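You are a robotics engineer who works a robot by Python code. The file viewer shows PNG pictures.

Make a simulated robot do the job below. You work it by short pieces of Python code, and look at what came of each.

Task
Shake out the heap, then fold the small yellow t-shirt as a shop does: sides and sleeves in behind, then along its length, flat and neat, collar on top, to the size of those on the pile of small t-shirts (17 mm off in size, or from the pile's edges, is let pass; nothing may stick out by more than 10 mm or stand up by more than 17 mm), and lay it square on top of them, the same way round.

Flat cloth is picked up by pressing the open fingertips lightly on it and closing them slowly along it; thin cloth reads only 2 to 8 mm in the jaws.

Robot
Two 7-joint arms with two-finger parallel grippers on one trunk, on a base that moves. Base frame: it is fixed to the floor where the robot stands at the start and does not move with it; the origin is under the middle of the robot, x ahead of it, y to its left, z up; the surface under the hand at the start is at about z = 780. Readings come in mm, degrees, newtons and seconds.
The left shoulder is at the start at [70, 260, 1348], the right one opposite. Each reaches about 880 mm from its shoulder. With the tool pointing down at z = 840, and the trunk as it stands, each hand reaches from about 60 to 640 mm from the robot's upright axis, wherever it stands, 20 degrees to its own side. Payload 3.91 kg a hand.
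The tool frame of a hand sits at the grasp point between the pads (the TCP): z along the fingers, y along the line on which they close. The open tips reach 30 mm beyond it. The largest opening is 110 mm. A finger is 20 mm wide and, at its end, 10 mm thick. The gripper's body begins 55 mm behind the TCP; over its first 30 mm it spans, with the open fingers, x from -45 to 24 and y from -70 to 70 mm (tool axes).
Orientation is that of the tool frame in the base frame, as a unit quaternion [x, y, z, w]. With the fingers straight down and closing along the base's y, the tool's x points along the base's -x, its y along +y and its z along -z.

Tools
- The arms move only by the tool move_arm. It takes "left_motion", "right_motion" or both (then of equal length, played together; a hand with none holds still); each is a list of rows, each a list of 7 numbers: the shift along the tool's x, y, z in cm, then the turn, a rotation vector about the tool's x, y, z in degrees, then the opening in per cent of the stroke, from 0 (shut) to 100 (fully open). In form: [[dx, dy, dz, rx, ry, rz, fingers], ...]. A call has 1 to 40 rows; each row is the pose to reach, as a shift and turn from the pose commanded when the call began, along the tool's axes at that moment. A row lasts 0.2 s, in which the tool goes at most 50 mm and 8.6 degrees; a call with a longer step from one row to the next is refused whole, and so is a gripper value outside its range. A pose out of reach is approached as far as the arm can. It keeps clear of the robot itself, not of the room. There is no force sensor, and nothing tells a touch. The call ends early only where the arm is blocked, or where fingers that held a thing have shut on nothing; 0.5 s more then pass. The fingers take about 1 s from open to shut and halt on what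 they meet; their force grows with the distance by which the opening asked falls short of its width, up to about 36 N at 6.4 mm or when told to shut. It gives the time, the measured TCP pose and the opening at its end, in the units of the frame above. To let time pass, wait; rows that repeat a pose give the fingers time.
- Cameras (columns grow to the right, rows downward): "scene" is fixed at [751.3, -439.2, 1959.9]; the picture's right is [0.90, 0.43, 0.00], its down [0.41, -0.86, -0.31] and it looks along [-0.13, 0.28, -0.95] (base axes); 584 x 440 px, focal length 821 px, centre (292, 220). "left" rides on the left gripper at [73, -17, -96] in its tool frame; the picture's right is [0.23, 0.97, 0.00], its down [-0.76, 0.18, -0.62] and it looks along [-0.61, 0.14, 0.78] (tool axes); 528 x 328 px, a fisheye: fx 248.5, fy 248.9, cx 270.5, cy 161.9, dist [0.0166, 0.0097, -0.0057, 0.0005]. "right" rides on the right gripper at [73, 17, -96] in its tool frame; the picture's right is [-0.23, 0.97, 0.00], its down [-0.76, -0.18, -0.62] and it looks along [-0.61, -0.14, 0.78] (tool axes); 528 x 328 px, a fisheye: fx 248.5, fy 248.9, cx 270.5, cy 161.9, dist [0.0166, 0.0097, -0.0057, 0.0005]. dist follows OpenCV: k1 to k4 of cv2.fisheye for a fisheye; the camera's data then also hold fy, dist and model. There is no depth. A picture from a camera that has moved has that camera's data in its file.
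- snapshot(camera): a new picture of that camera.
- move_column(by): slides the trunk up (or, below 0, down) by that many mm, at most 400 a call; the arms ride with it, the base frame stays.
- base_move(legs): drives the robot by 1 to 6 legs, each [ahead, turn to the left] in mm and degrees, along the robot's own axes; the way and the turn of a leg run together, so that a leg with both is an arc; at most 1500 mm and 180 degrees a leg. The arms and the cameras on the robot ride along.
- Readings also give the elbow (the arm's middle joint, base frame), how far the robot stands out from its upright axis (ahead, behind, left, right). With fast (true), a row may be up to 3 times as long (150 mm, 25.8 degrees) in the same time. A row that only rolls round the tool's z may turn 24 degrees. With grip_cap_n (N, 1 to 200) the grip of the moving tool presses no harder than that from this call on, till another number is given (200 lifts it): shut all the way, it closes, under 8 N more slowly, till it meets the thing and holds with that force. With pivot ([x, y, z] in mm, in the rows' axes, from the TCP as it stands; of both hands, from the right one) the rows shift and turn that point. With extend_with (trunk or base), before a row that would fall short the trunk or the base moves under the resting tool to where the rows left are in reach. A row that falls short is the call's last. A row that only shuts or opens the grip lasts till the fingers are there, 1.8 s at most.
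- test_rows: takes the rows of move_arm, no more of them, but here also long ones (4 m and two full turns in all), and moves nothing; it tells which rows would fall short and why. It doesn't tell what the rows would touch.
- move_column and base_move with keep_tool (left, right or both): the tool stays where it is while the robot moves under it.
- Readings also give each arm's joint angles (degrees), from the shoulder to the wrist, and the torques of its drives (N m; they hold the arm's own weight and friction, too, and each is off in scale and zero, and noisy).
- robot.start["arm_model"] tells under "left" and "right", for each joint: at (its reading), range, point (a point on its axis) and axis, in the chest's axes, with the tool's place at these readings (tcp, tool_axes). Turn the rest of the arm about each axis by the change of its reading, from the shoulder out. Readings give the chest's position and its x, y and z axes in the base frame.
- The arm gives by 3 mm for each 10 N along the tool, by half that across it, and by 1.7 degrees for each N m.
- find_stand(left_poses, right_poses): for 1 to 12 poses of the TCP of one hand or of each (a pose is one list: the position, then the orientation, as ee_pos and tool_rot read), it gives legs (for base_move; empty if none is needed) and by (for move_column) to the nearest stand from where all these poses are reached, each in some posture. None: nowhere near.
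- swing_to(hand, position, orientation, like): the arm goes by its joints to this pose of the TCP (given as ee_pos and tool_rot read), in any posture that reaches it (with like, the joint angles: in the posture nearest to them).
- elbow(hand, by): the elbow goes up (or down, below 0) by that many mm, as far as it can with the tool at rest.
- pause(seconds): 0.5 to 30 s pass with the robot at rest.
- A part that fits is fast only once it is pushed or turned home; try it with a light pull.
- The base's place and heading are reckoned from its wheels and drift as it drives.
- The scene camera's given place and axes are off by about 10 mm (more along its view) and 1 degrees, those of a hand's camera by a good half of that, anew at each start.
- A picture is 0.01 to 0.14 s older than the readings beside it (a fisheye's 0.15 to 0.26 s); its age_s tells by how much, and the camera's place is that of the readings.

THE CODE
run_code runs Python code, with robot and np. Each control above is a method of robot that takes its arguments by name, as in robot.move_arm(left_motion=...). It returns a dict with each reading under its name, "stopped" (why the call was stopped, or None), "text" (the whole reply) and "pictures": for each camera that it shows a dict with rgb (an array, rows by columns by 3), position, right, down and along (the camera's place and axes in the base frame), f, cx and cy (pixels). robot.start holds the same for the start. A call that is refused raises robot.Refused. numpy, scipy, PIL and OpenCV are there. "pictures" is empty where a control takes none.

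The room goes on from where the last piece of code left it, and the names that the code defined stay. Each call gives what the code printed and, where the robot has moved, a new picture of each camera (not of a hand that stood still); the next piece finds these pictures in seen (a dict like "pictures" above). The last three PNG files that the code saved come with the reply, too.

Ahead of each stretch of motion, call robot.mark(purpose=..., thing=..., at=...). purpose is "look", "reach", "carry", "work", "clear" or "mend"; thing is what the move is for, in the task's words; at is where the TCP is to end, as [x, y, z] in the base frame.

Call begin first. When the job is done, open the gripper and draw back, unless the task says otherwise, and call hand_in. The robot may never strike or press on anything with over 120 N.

Request:
begin()

```text
The code runs in /workdir/runs/start0.
time_s: 0.0
left_ee_pos: [631.8, 52.8, 1036.4]
left_tool_rot: [0.0, 1.0, -0.001, 0.003]
left_width: 110.0
left_joint angles: [46.7, -15.6, -11.7, 66.7, -4.4, -115.1, 23.3]
left_joint torques: [30.34, -4.33, 0.37, 6.58, 0.07, 0.04, 0.05]
left_elbow: [355.1, 153.0, 1122.0]
right_ee_pos: [476.6, -350.3, 1019.9]
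right_tool_rot: [0.001, 1.0, 0.001, 0.001]
right_width: 110.0
right_joint angles: [95.1, 48.9, -111.8, 108.6, -71.8, -2.5, 148.8]
right_joint torques: [19.77, -0.57, 7.47, 0.11, -0.05, 0.07, -0.09]
right_elbow: [341.0, -526.0, 1361.0]
trunk travel left (down, up): [-858.0, 82.0]
robot x, y, heading: [2.9, 0.6, 0.1]
stands out: [680.0, 280.0, 330.0, 600.0]
chest position: [0.3, -0.3, 1348.4]
chest axes: [[1.0, 0.0, -0.0002], [0.0, 1.0, 0.0002], [0.0002, -0.0002, 1.0]]
at 0 s; pictures: scene, right, left
```

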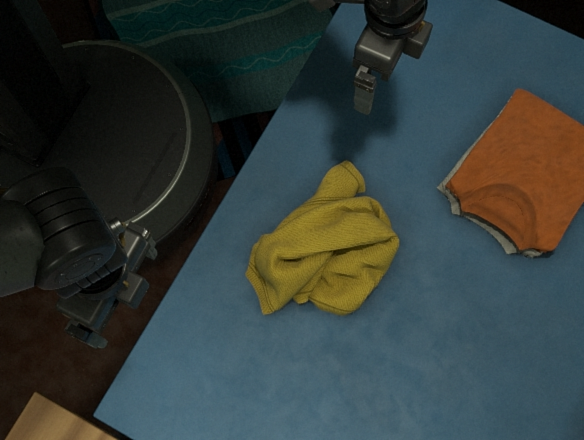

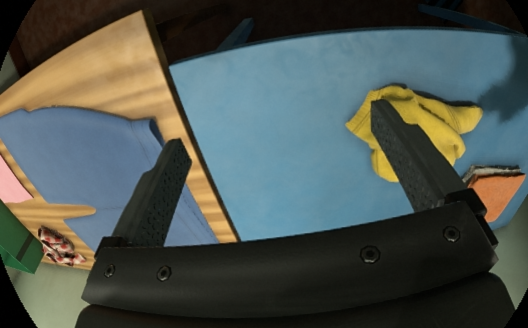

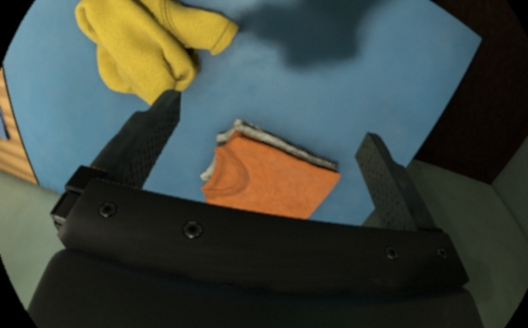

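```python
import cv2, json
from PIL import Image
S=robot.start
print(S.keys())
for k,v in S.items():
    if k not in('pictures','text'): print(k,v)
for k,p in S['pictures'].items():
    print(k,{a:b for a,b in p.items() if a!='rgb'})
def save(img,name,sc=2,crop=None):
    if crop: img=img[crop[1]:crop[3],crop[0]:crop[2]]
    im=cv2.resize(img,None,fx=sc,fy=sc,interpolation=cv2.INTER_CUBIC)
    Image.fromarray(im).save(name)
def bright(img,g=0.7): return (255*(img/255.)**g).astype(np.uint8)
save(bright(S['pictures']['scene']['rgb']),'s.png',2.5)
save(S['pictures']['left']['rgb'],'l.png',2.5)
save(S['pictures']['right']['rgb'],'r.png',2.5)
```

```text
dict_keys(['stopped', 'text', 'time_s', 'left_ee_pos', 'left_tool_rot', 'left_width', 'left_joint angles', 'left_joint torques', 'left_elbow', 'right_ee_pos', 'right_tool_rot', 'right_width', 'right_joint angles', 'right_joint torques', 'right_elbow', 'trunk travel left (down, up)', 'robot x, y, heading', 'stands out', 'chest position', 'chest axes', 'pictures', 'arm_model'])
stopped None
time_s 0.0
left_ee_pos [631.8, 52.8, 1036.4]
left_tool_rot [0.0, 1.0, -0.001, 0.003]
left_width 110.0
left_joint angles [46.7, -15.6, -11.7, 66.7, -4.4, -115.1, 23.3]
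left_joint torques [30.34, -4.33, 0.37, 6.58, 0.07, 0.04, 0.05]
left_elbow [355.1, 153.0, 1122.0]
right_ee_pos [476.6, -350.3, 1019.9]
right_tool_rot [0.001, 1.0, 0.001, 0.001]
right_width 110.0
right_joint angles [95.1, 48.9, -111.8, 108.6, -71.8, -2.5, 148.8]
right_joint torques [19.77, -0.57, 7.47, 0.11, -0.05, 0.07, -0.09]
right_elbow [341.0, -526.0, 1361.0]
trunk travel left (down, up) [-858.0, 82.0]
robot x, y, heading [2.9, 0.6, 0.1]
stands out [680.0, 280.0, 330.0, 600.0]
chest position [0.3, -0.3, 1348.4]
chest axes [[1.0, 0.0, -0.0002], [0.0, 1.0, 0.0002], [0.0002, -0.0002, 1.0]]
arm_model {'left': {'at': [46.73, -15.56, -11.73, 66.72, -4.44, -115.1, 23.32], 'range': [[-66.0, 170.0], [-23.0, 147.0], [-147.0, 147.0], [2.0, 144.0], [-84.0, 84.0], [-115.0, 115.0], [-172.0, 172.0]], 'point': [[69.7, 188.1, 0.0], [69.7, 260.4, 0.0], [149.4, 230.0, -74.9], [354.8, 152.8, -226.5], [566.0, 81.2, -155.0], [630.2, 53.5, -121.7], [630.6, 53.4, -176.7]], 'axis': [[0.0, -1.0, 0.0002], [0.6853, 0.0002, 0.7283], [-0.7016, 0.2684, 0.6601], [-0.3306, -0.9432, 0.0321], [-0.395, 0.1692, 0.9029], [-0.3959, -0.9183, -0.0011], [-0.0061, 0.0014, 1.0]], 'slides': [False, False, False, False, False, False, False], 'tcp': [631.4, 53.2, -311.7], 'tool_axes': [[-1.0, 0.0001, -0.0061], [0.0001, 1.0, -0.0014], [0.0061, -0.0014, -1.0]]}, 'right': {'at': [95.11, 48.85, -111.85, 108.63, -71.76, -2.53, 148.79], 'range': [[-66.0, 170.0], [-23.0, 147.0], [-147.0, 147.0], [2.0, 144.0], [-84.0, 84.0], [-115.0, 115.0], [-172.0, 172.0]], 'point': [[69.7, -187.5, 0.1], [69.7, -259.9, 0.1], [144.1, -345.3, 6.8], [340.3, -525.9, 12.9], [478.6, -351.8, -60.7], [475.8, -350.0, -138.1], [476.0, -349.9, -193.1]], 'axis': [[0.0, -1.0, 0.0002], [0.0892, -0.0002, -0.996], [0.6554, -0.753, 0.0589], [0.1963, 0.2451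, 0.9494], [0.8541, -0.5184, -0.0428], [0.5189, 0.8548, 0.0016], [0.0019, 0.0007, -1.0]], 'slides': [False, False, False, False, False, False, False], 'tcp': [476.2, -349.9, -328.1], 'tool_axes': [[-1.0, 0.0009, -0.0019], [0.0009, 1.0, 0.0007], [0.0019, 0.0007, -1.0]]}}
scene {'position': array([ 751.3, -439.2, 1959.9]), 'right': array([0.9004, 0.435 , 0.    ]), 'down': array([ 0.4138, -0.8566, -0.3083]), 'along': array([-0.1341,  0.2776, -0.9513]), 'f': 821.1, 'cx': 292.0, 'cy': 220.0, 'age_s': 0.098}
right {'position': array([ 404.5, -333.5, 1116.3]), 'right': array([0.2286, 0.9735, 0.0023]), 'down': array([ 0.7604, -0.1799,  0.6241]), 'along': array([ 0.608 , -0.1409, -0.7814]), 'f': 248.5, 'cx': 270.5, 'cy': 161.9, 'fy': 248.9, 'dist': array([ 0.0166,  0.0097, -0.0057,  0.0005]), 'model': 'fisheye', 'age_s': 0.204}
left {'position': array([ 558.1,   35.6, 1131.3]), 'right': array([-0.2266,  0.974 , -0.0015]), 'down': array([0.7581, 0.1773, 0.6275]), 'along': array([ 0.6114,  0.1411, -0.7786]), 'f': 248.5, 'cx': 270.5, 'cy': 161.9, 'fy': 248.9, 'dist': array([ 0.0166,  0.0097, -0.0057,  0.0005]), 'model': 'fisheye', 'age_s': 0.203}
at 0 s; pictures: s.png, l.png, r.png
```

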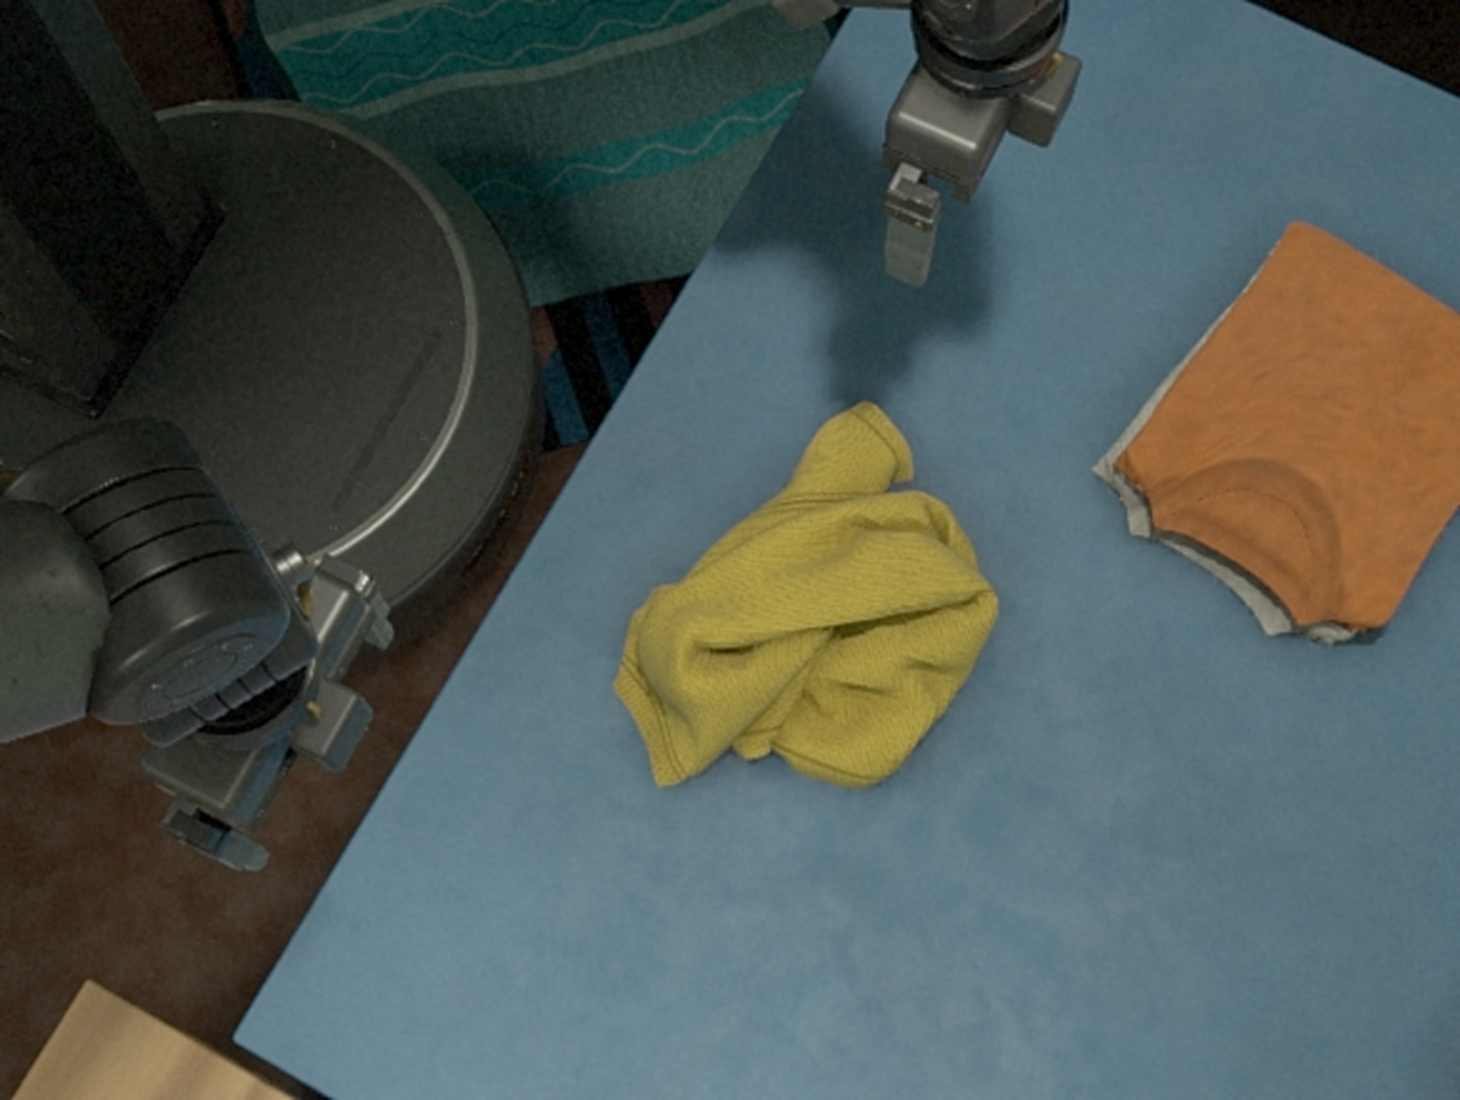

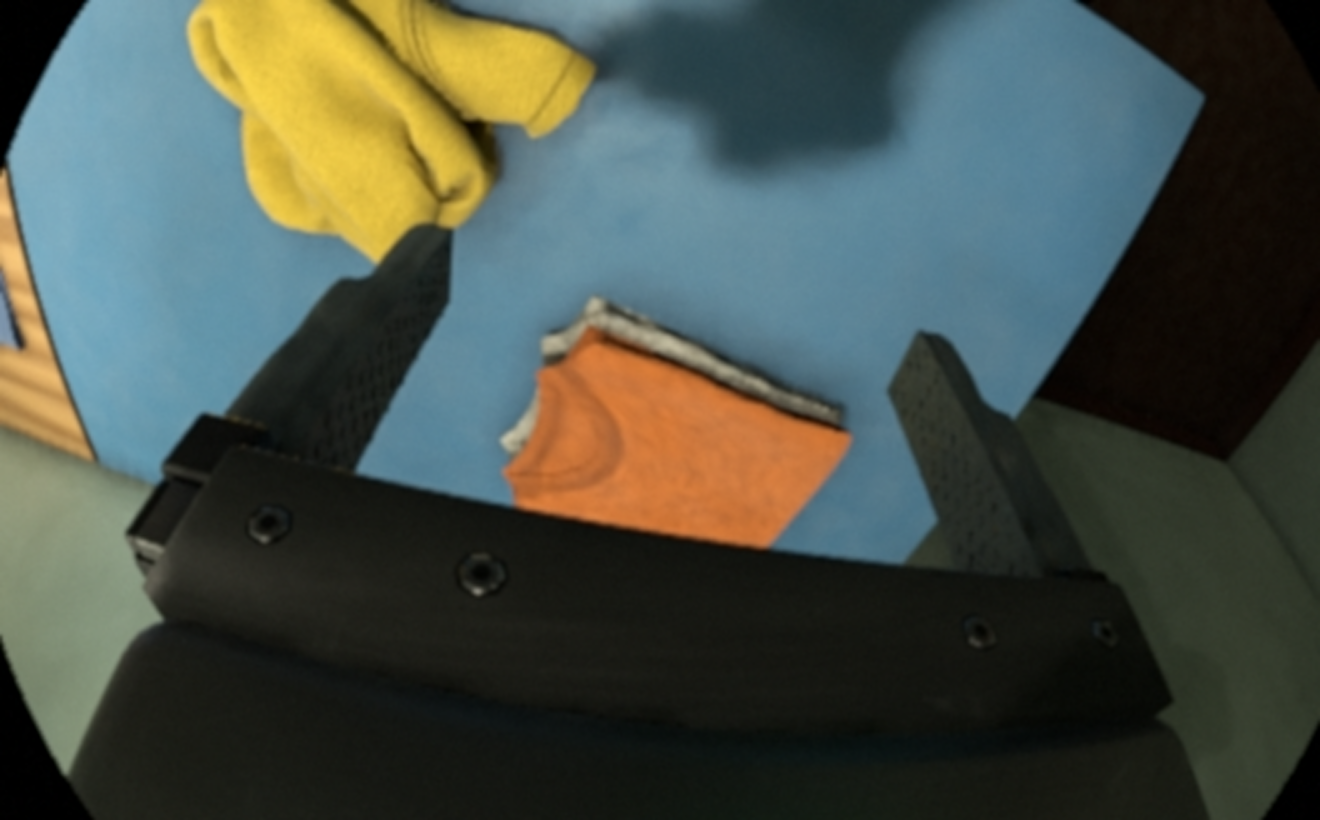

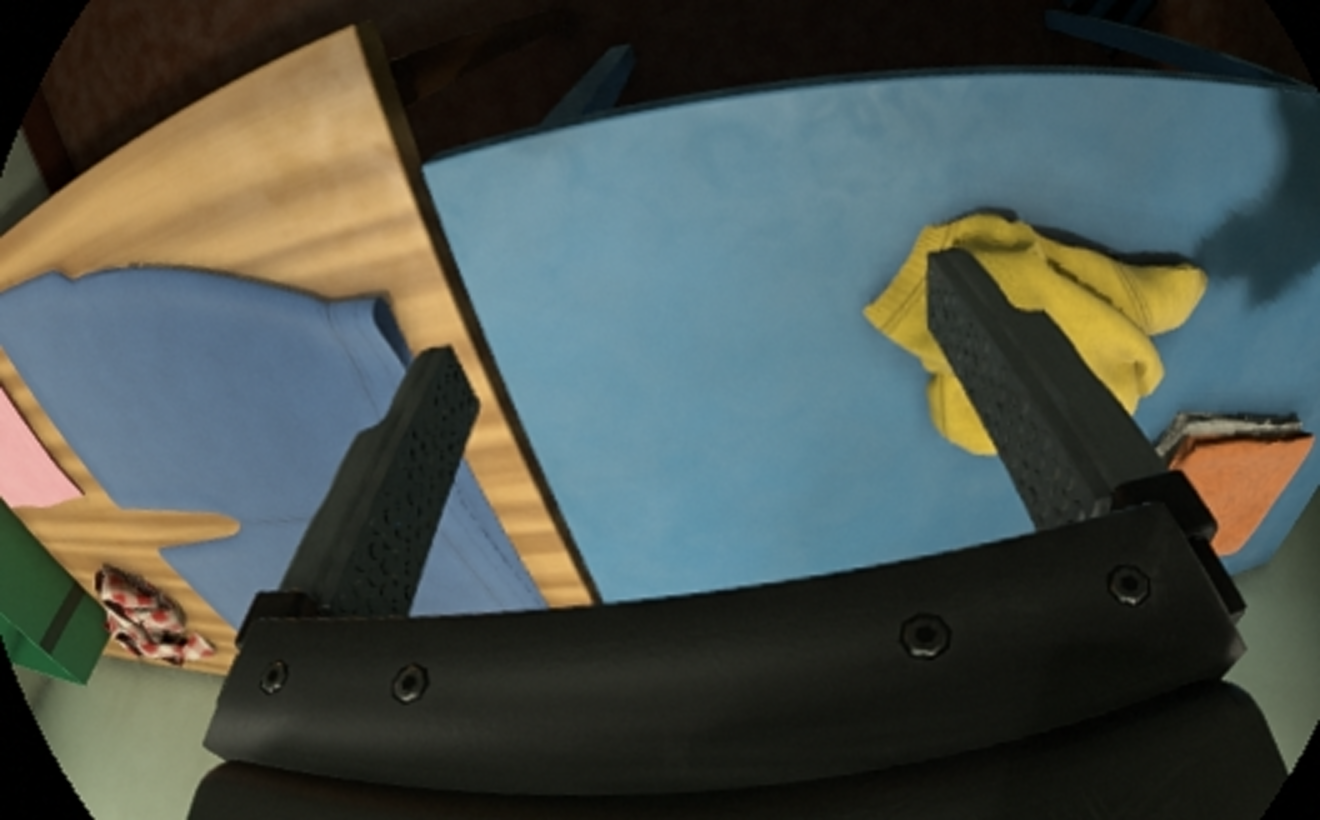

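```python
from scipy.spatial.transform import Rotation as Rot
def proj(p,P):
    P=np.asarray(P,float); d=P-p['position']
    x=d@p['right']; y=d@p['down']; z=d@p['along']
    if p.get('model')=='fisheye':
        r=np.hypot(x,y)+1e-9; th=np.arctan2(r,z); k=p['dist']
        td=th*(1+k[0]*th**2+k[1]*th**4+k[2]*th**6+k[3]*th**8)
        u=p['cx']+p['f']*td*x/r; v=p['cy']+p['fy']*td*y/r
        u=np.where(th>1.45,-1000,u)
        return np.stack([u,v],-1)
    return np.stack([p['cx']+p['f']*x/z,p['cy']+p['f']*y/z],-1)
def ray(p,u,v):
    if p.get('model')=='fisheye':
        a=(u-p['cx'])/p['f']; b=(v-p['cy'])/p['fy']; td=np.hypot(a,b)+1e-12; th=td;k=p['dist']
        for i in range(20): th=td/(1+k[0]*th**2+k[1]*th**4+k[2]*th**6+k[3]*th**8)
        d=np.sin(th)*(a/td*p['right']+b/td*p['down'])+np.cos(th)*p['along']
    else:
        d=(u-p['cx'])/p['f']*p['right']+(v-p['cy'])/p['f']*p['down']+p['along']
    return d/np.linalg.norm(d)
def back(p,u,v,z=780):
    d=ray(p,u,v); return p['position']+d*(z-p['position'][2])/d[2]
def tri(obs):
    A=np.zeros((3,3));b=np.zeros(3)
    for p,u,v in obs:
        d=ray(p,u,v);M=np.eye(3)-np.outer(d,d);A+=M;b+=M@p['position']
    X=np.linalg.solve(A,b)
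    return X,[np.round(proj(p,X)-[u,v],1) for p,u,v in obs]
def ortho(p,name=None,z=780,xr=(300,1150),yr=(-620,450),s=1.2,grid=50,g=0.75,pts=None,polys=None):
    # up = +x, left = +y
    H=int((xr[1]-xr[0])*s);W=int((yr[1]-yr[0])*s)
    X=xr[1]-(np.arange(H))/s; Y=yr[1]-(np.arange(W))/s
    P=np.stack(np.broadcast_arrays(X[:,None],Y[None,:],np.array([[z]],float)),-1)
    uv=proj(p,P).astype(np.float32)
    im=cv2.remap(bright(p['rgb'],g),uv[...,0],uv[...,1],cv2.INTER_CUBIC)
    raw=im.copy()
    if grid:
        ov=im.copy()
        for x in range(int(np.ceil(xr[0]/grid))*grid,xr[1]+1,grid):
            r=int(round((xr[1]-x)*s)); cv2.line(ov,(0,r),(W,r),(255,255,255),1)
        for y in range(int(np.ceil(yr[0]/grid))*grid,yr[1]+1,grid):
            c=int(round((yr[1]-y)*s)); cv2.line(ov,(c,0),(c,H),(255,255,255),1)
        im=cv2.addWeighted(ov,0.25,im,0.75,0)
        for x in range(int(np.ceil(xr[0]/grid))*grid,xr[1]+1,grid):
            r=int(round((xr[1]-x)*s)); cv2.putText(im,str(x),(2,r-2),0,0.42,(255,255,255),1)
        for y in range(int(np.ceil(yr[0]/grid))*grid,yr[1]+1,grid):
            c=int(round((yr[1]-y)*s)); cv2.putText(im,str(y),(c+1,12),0,0.42,(255,255,255),1)
    f=lambda q:(int(round((yr[1]-q[1])*s)),int(round((xr[1]-q[0])*s)))
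    for q in (pts if pts is not None else []): cv2.circle(im,f(q),4,(255,0,0),1)
    for pl in (polys or []): cv2.polylines(im,[np.array([f(q) for q in pl])],True,(255,0,255),1)
    if name: Image.fromarray(im).save(name)
    return raw
P0=S['pictures']
ortho(P0['scene'],'s.png');ortho(P0['left'],'l.png');ortho(P0['right'],'r.png');
```

```text
at 0 s; pictures: s.png, l.png, r.png
```

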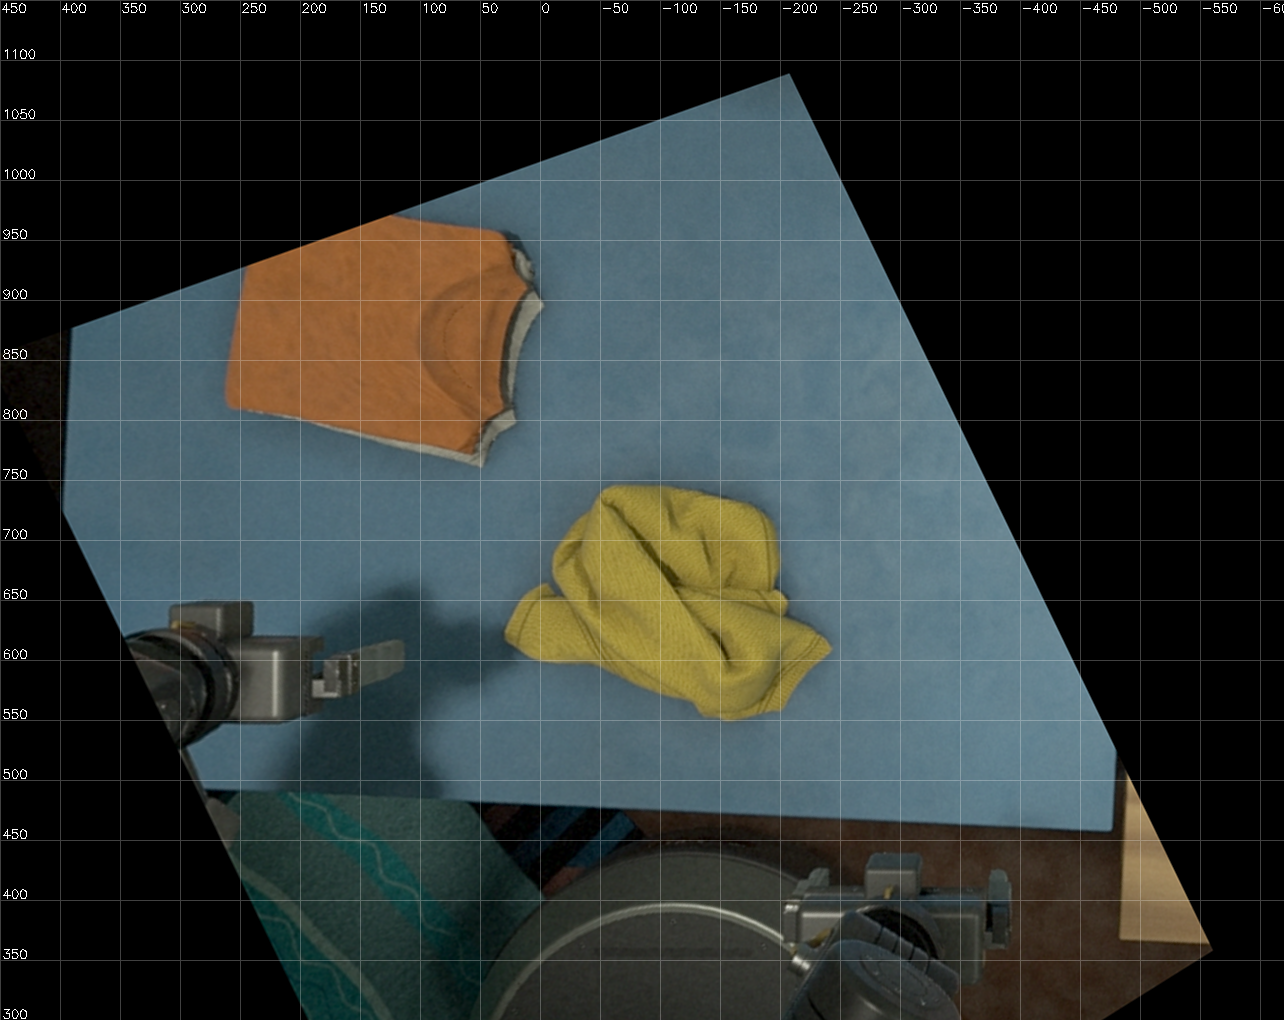

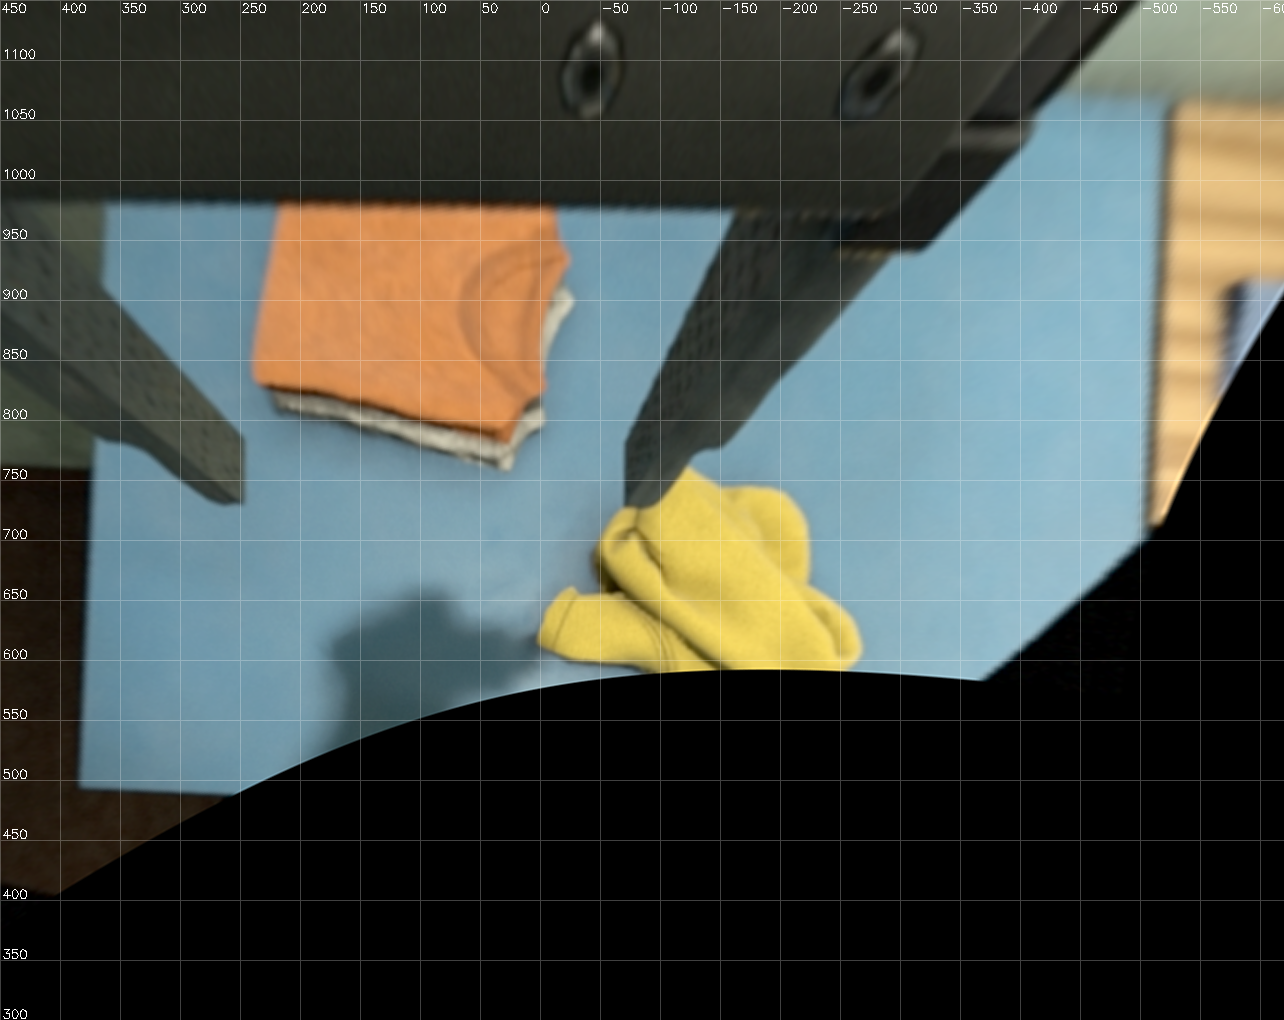

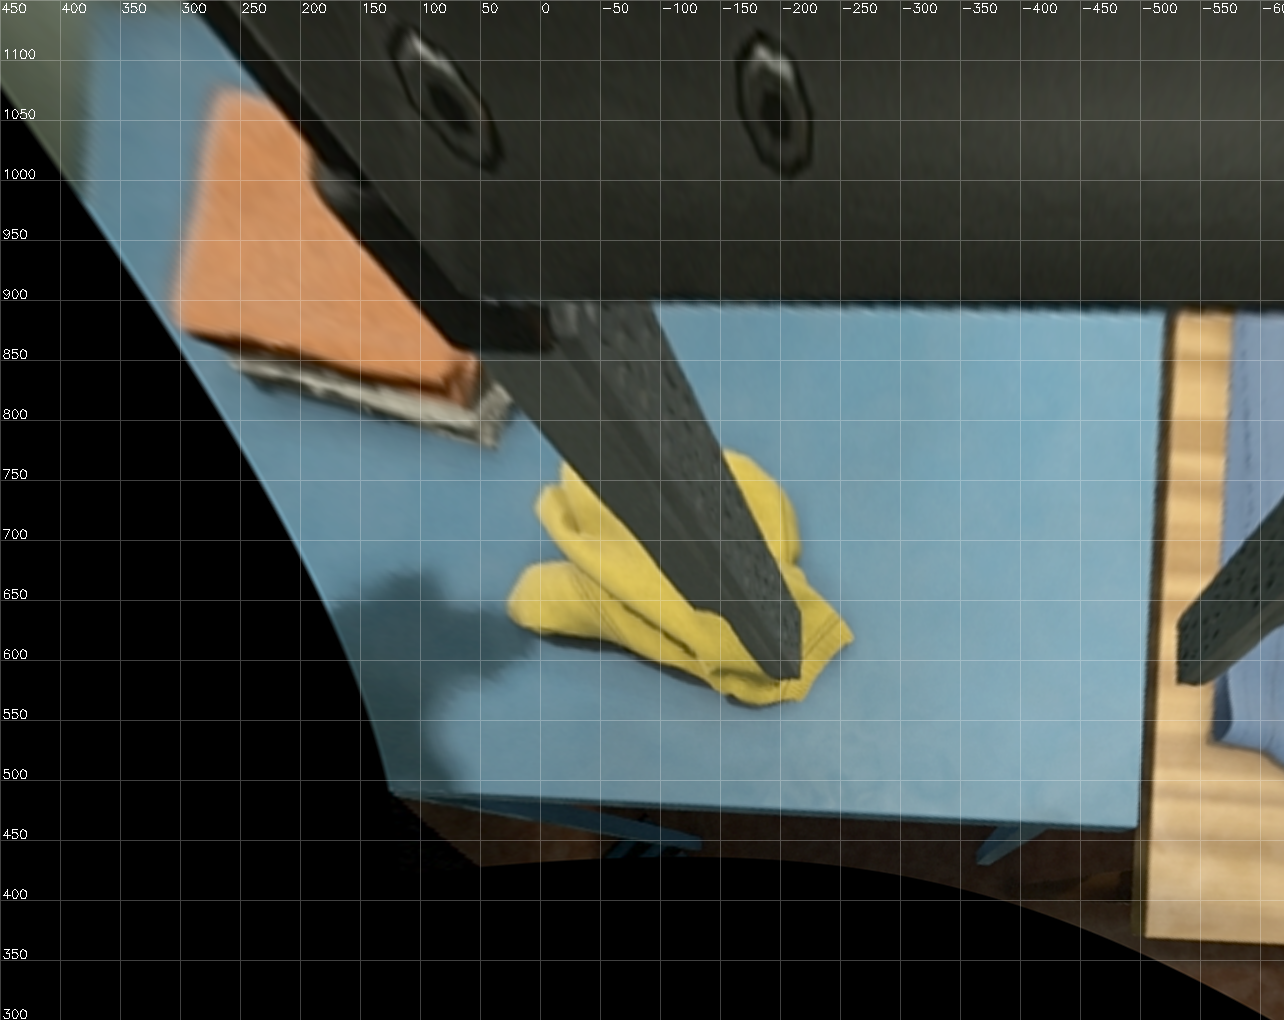

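```python
sc=P0['scene']
for z in (150,200,250,300,350):
    print(z,[np.round(back(sc,u/2.5,v/2.5,z)[:2]) for u,v in [(95,412),(222,210),(470,290),(400,500),(300,112),(540,380)]])
print('rug',[np.round(back(sc,u/2.5,v/2.5,0)[:2]) for u,v in [(535,305),(690,275),(300,90),(250,10)]])
print('legs',[np.round(back(P0['right'],u/2.5,v/2.5,0)[:2]) for u,v in [(625,50),(1055,18)]])
# average several stills for less noise
def still(cam,n=6):
    ps=[robot.snapshot(camera=cam)['pictures'][cam] for i in range(n)]
    p=dict(ps[-1]); p['rgb']=np.mean([q['rgb'] for q in ps],0).astype(np.uint8); return p
sc=still('scene')
save(bright(sc['rgb']),'s.png',6,(230,145,415,330))
save(bright(sc['rgb']),'p.png',6,(420,75,584,270))
save(bright(sc['rgb'],0.4),'f.png',3,(0,0,340,400))
```

```text
150 [array([-105.,  -49.]), array([-104.,  188.]), array([155., 218.]), array([197.,  -1.]), array([-89., 316.]), array([259., 163.])]
200 [array([-82., -60.]), array([-80., 170.]), array([171., 199.]), array([213., -13.]), array([-66., 295.]), array([273., 147.])]
250 [array([-58., -71.]), array([-57., 153.]), array([188., 181.]), array([228., -25.]), array([-42., 274.]), array([286., 130.])]
300 [array([-34., -81.]), array([-33., 136.]), array([204., 163.]), array([243., -37.]), array([-19., 253.]), array([300., 114.])]
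350 [array([-11., -92.]), array([-10., 118.]), array([221., 145.]), array([258., -49.]), array([  4., 232.]), array([314.,  97.])]
rug [array([175., 286.]), array([305., 388.]), array([-172.,  402.]), array([-270.,  464.])]
legs [array([ 501., -443.]), array([547., 352.])]
at 0 s; pictures: s.png, p.png, f.png
```

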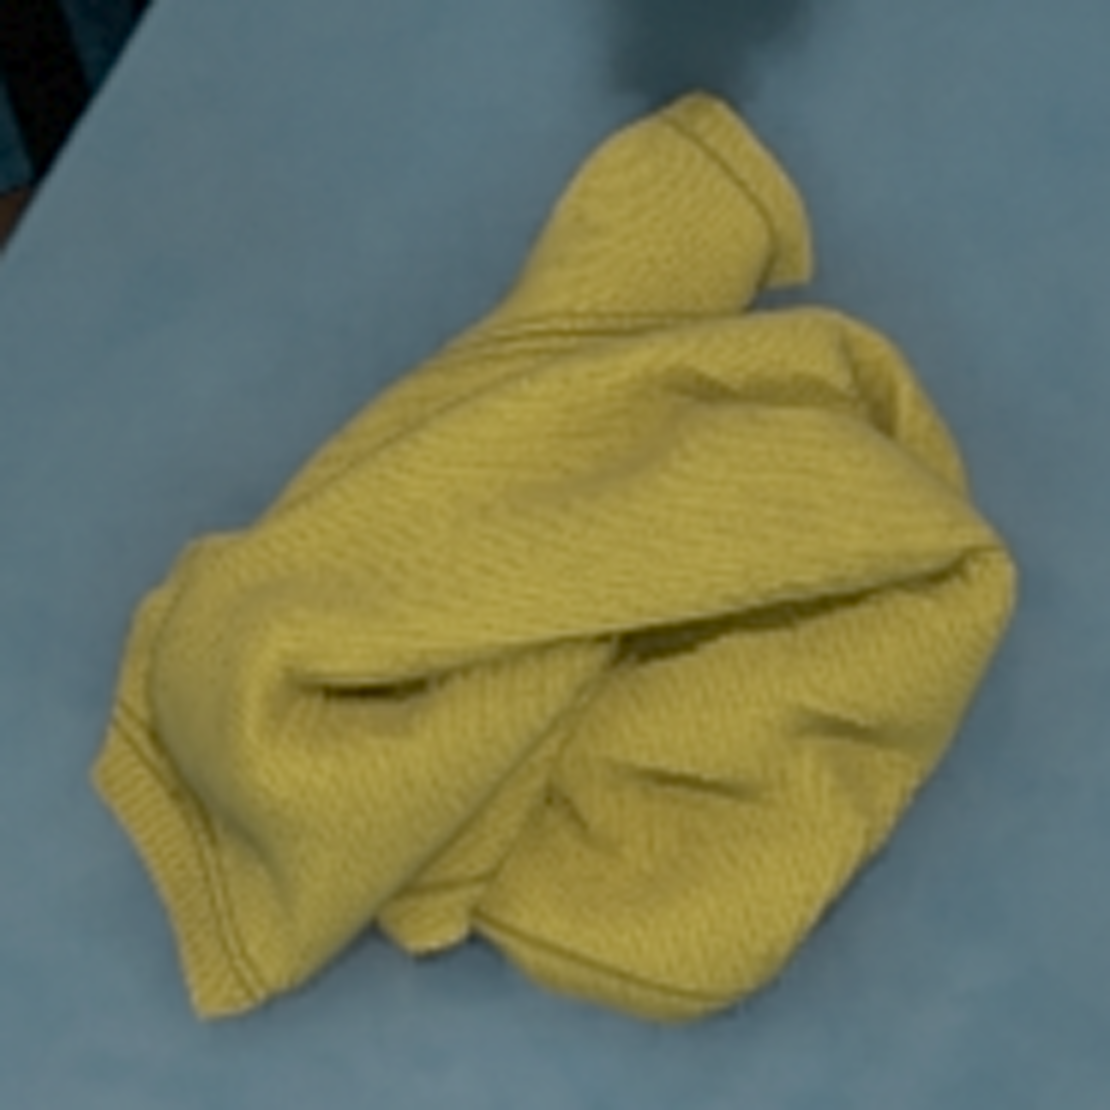

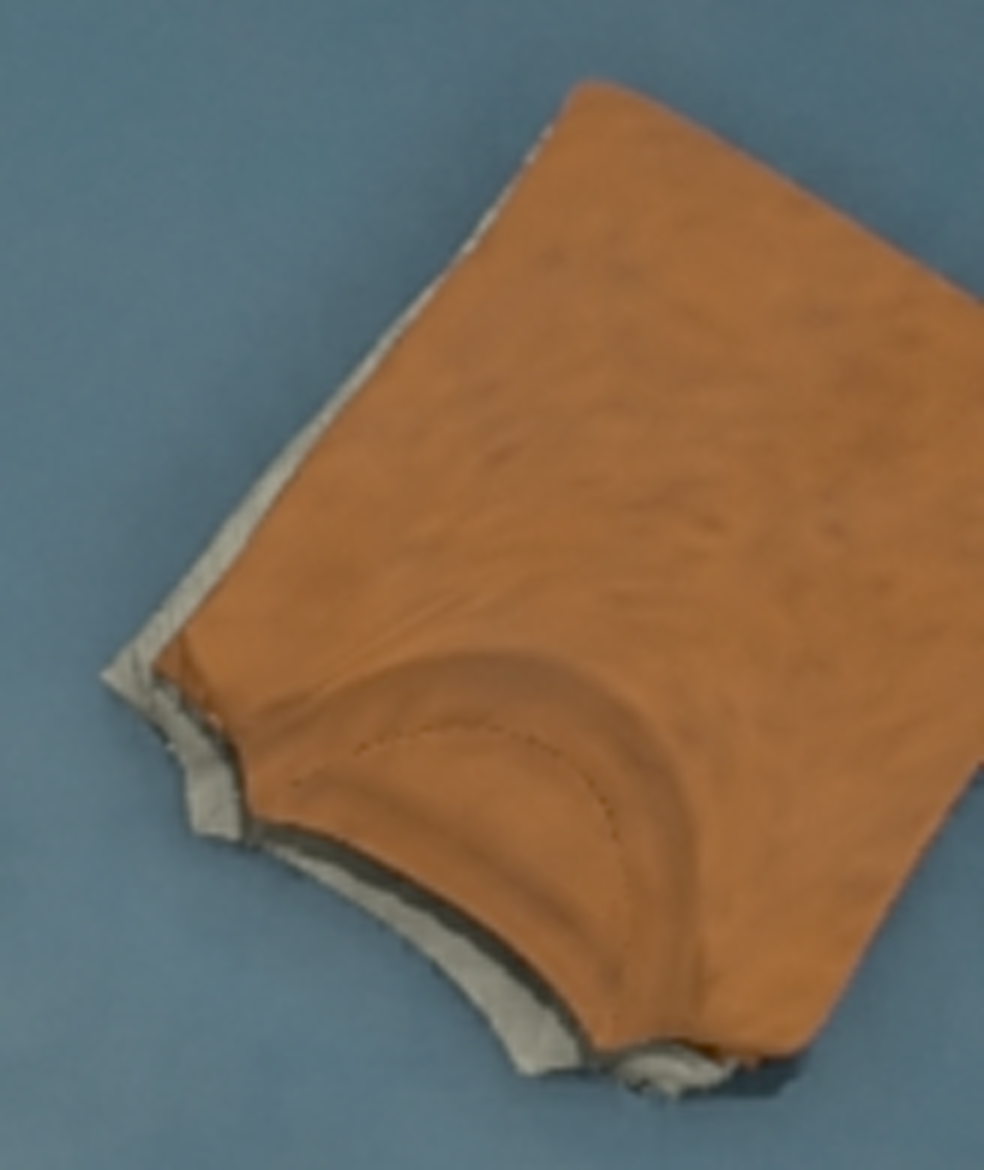

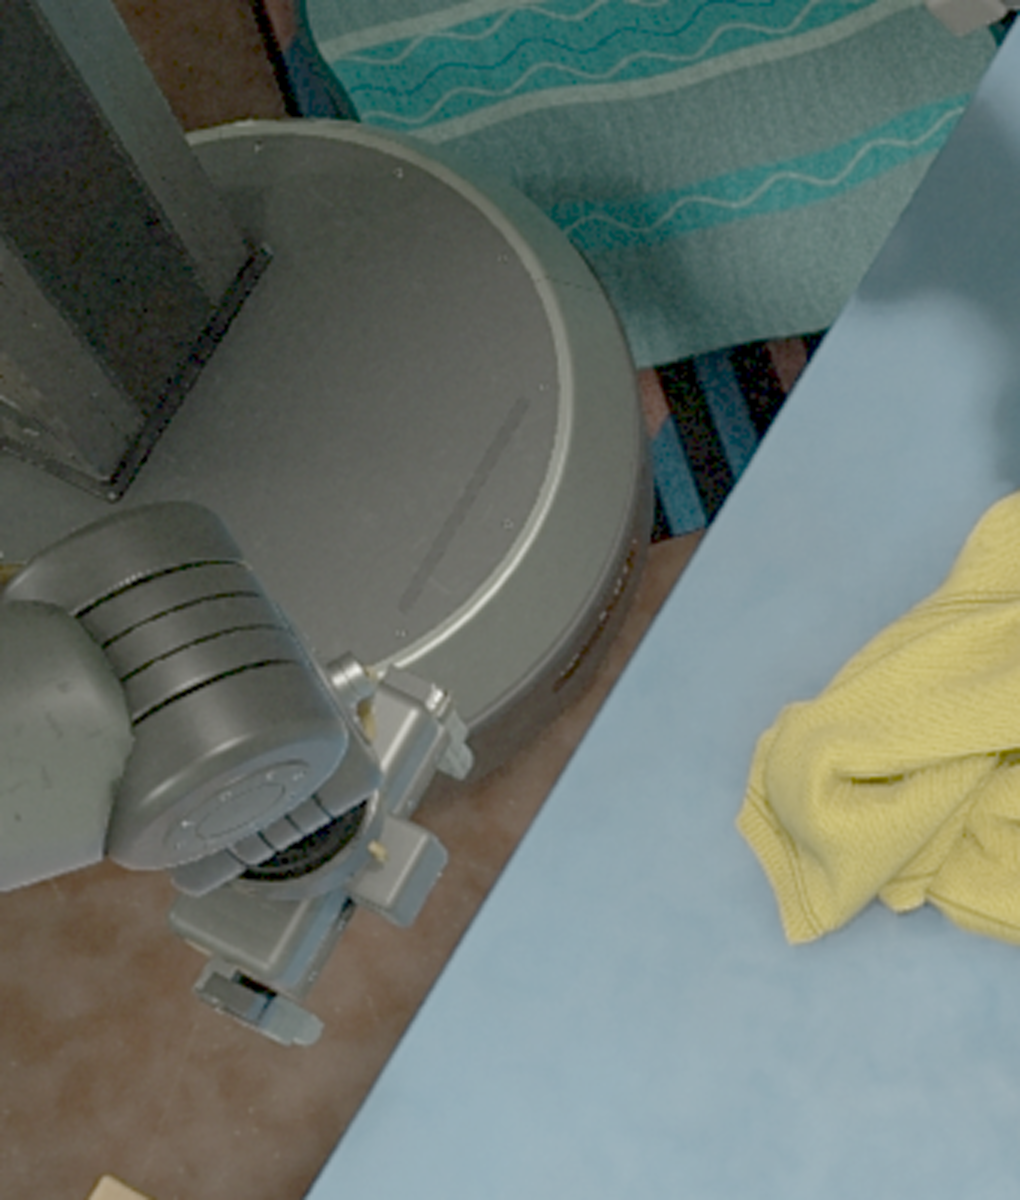

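```python
R0=Rot.from_quat([0,1,0,0])
def ori(yaw,tilt=0,tdir=0):
    # yaw about base z; then lean so that the fingers point towards heading tdir by 'tilt' degrees
    a=np.radians(tdir); ax=np.array([np.sin(a),-np.cos(a),0])
    return Rot.from_rotvec(ax*np.radians(tilt))*Rot.from_euler('z',yaw,degrees=True)*R0
cmd={}; last=S; hist=[]
def sync(r,hands=('left','right')):
    for h in hands:
        w=cmd[h][2] if h in cmd else r[h+'_width']
        cmd[h]=(np.array(r[h+'_ee_pos'],float),Rot.from_quat(r[h+'_tool_rot']),w)
sync(S)
def show(r):
    print('t',r['time_s'],'stopped',r['stopped'],'base',r['robot x, y, heading'],'chest',r['chest position'])
    for h in('left','right'):
        e=np.array(r[h+'_ee_pos'])-cmd[h][0]; er=np.degrees((Rot.from_quat(r[h+'_tool_rot'])*cmd[h][1].inv()).magnitude())
        print(h,r[h+'_ee_pos'],'err',np.round(e,1),round(er,1),'w',r[h+'_width'],'j',r[h+'_joint angles'],'elb',r[h+'_elbow'])
robot.mark(purpose='reach',thing='heap of the small yellow t-shirt',at=[632,53,1036])
r=robot.base_move(legs=[[120,-24],[195,12]],keep_tool='both'); last=r
print(r['text']); show(r)
```

```text
time_s: 0.5
left_ee_pos: [631.8, 52.8, 1036.4]
left_tool_rot: [0.0, 1.0, -0.001, 0.003]
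left_width: 110.0
left_joint angles: [46.7, -15.6, -11.7, 66.7, -4.4, -115.1, 23.3]
left_joint torques: [30.3, -4.64, 0.23, 6.43, 0.06, 0.04, 0.03]
left_elbow: [355.1, 153.0, 1122.0]
right_ee_pos: [476.6, -350.3, 1019.9]
right_tool_rot: [0.001, 1.0, 0.001, 0.001]
right_width: 110.0
right_joint angles: [95.1, 48.9, -111.8, 108.6, -71.8, -2.5, 148.8]
right_joint torques: [19.77, -0.31, 7.57, 0.21, -0.01, 0.06, -0.06]
right_elbow: [341.0, -526.0, 1361.0]
trunk travel left (down, up): [-858.0, 82.0]
robot x, y, heading: [2.9, 0.6, 0.1]
stands out: [680.0, 280.0, 330.0, 600.0]
chest position: [0.3, -0.2, 1348.4]
chest axes: [[1.0, 0.0, -0.0002], [0.0, 1.0, 0.0002], [0.0002, -0.0002, 1.0]]
cut short: leg 1
t 0.5 stopped None base [2.9, 0.6, 0.1] chest [0.3, -0.2, 1348.4]
left [631.8, 52.8, 1036.4] err [0. 0. 0.] 0.0 w 110.0 j [46.7, -15.6, -11.7, 66.7, -4.4, -115.1, 23.3] elb [355.1, 153.0, 1122.0]
right [476.6, -350.3, 1019.9] err [0. 0. 0.] 0.0 w 110.0 j [95.1, 48.9, -111.8, 108.6, -71.8, -2.5, 148.8] elb [341.0, -526.0, 1361.0]
at 0 s; pictures: scene
```

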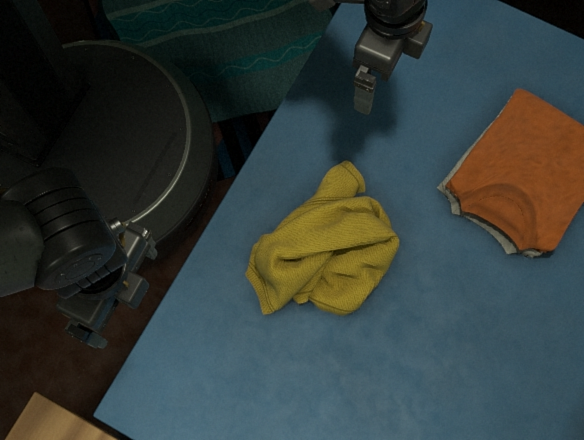

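```python
from scipy.optimize import least_squares
AM=S['arm_model']
def fk(h,q,base=(0,0,0),cz=1348.4,full=False):
    m=AM[h]; R=np.eye(3); t=np.zeros(3); pts=[]
    for i in range(7):
        p=np.array(m['point'][i]); a=np.array(m['axis'][i]); a=a/np.linalg.norm(a)
        pts.append(R@p+t)
        Ri=Rot.from_rotvec(a*np.radians(q[i]-m['at'][i])).as_matrix()
        t=t+R@(p-Ri@p); R=R@Ri
    B=Rot.from_euler('z',base[2],degrees=True).as_matrix(); o=np.array([base[0],base[1],cz])
    pos=B@(R@np.array(m['tcp'])+t)+o; Rt=B@R@np.array(m['tool_axes']).T
    if full: return pos,Rt,[B@p+o for p in pts]
    return pos,Rt
def ik(h,pos,rot,q0,base=(0,0,0),cz=1348.4,qn=None,wn=0.02):
    rg=np.array(AM[h]['range']); qn=np.array(q0 if qn is None else qn,float)
    Rm=rot.as_matrix()
    def f(q):
        p,R=fk(h,q,base,cz)
        return np.r_[p-pos,200*Rot.from_matrix(R@Rm.T).as_rotvec(),wn*(q-qn)]
    s=least_squares(f,np.clip(q0,rg[:,0]+1.1,rg[:,1]-1.1),bounds=(rg[:,0]+1,rg[:,1]-1))
    return s.x,np.linalg.norm(s.fun[:6])
rng=np.random.default_rng(0)
def ik_all(h,pos,rot,base,cz=1348.4,n=25):
    rg=np.array(AM[h]['range']); out=[]
    for i in range(n):
        q0=rng.uniform(rg[:,0],rg[:,1]); q,e=ik(h,np.array(pos,float),rot,q0,base,cz,wn=0.002)
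        if e<1:
            mg=np.min(np.minimum(q-rg[:,0],rg[:,1]-q)); out.append((mg,q,fk(h,q,base,cz,True)[2][3]))
    out.sort(key=lambda a:-a[0]); return out
for h in('left','right'):
    for b in [(0,0,0),(301,-85,-12)]:
        print(h,b)
        for mg,q,el in ik_all(h,cmd[h][0],cmd[h][1],b)[:8]: print('  ',round(mg),np.round(q),np.round(el))
```

```text
left (0, 0, 0)
   10 [ 100.   -8. -134.   58.  -54.   31.  162.] [ 440.  188. 1393.]
   8 [ 101.   -8. -137.   59.  -50.   33.  164.] [ 439.  186. 1398.]
   1 [ 88.  -6. -98.  40. -83.   4. 136.] [ 443.  193. 1328.]
left (301, -85, -12)
right (0, 0, 0)
   6 [  89.   50. -102.  108.  -78.   -4.  147.] [ 336. -530. 1338.]
   1 [ 84.  50. -94. 107. -83.  -6. 147.] [ 333. -532. 1318.]
   1 [ 113.   38. -146.  111.  -46.    4.  155.] [ 362. -481. 1446.]
   1 [-64. 146.  26. 111. -38.   5. 157.] [ 370. -460. 1467.]
   1 [-64. 146.  26. 111. -38.   5. 157.] [ 370. -460. 1467.]
   1 [ 84.  50. -94. 107. -83.  -6. 147.] [ 333. -532. 1318.]
right (301, -85, -12)
at 0 s; pictures: none, as the robot has not moved
```

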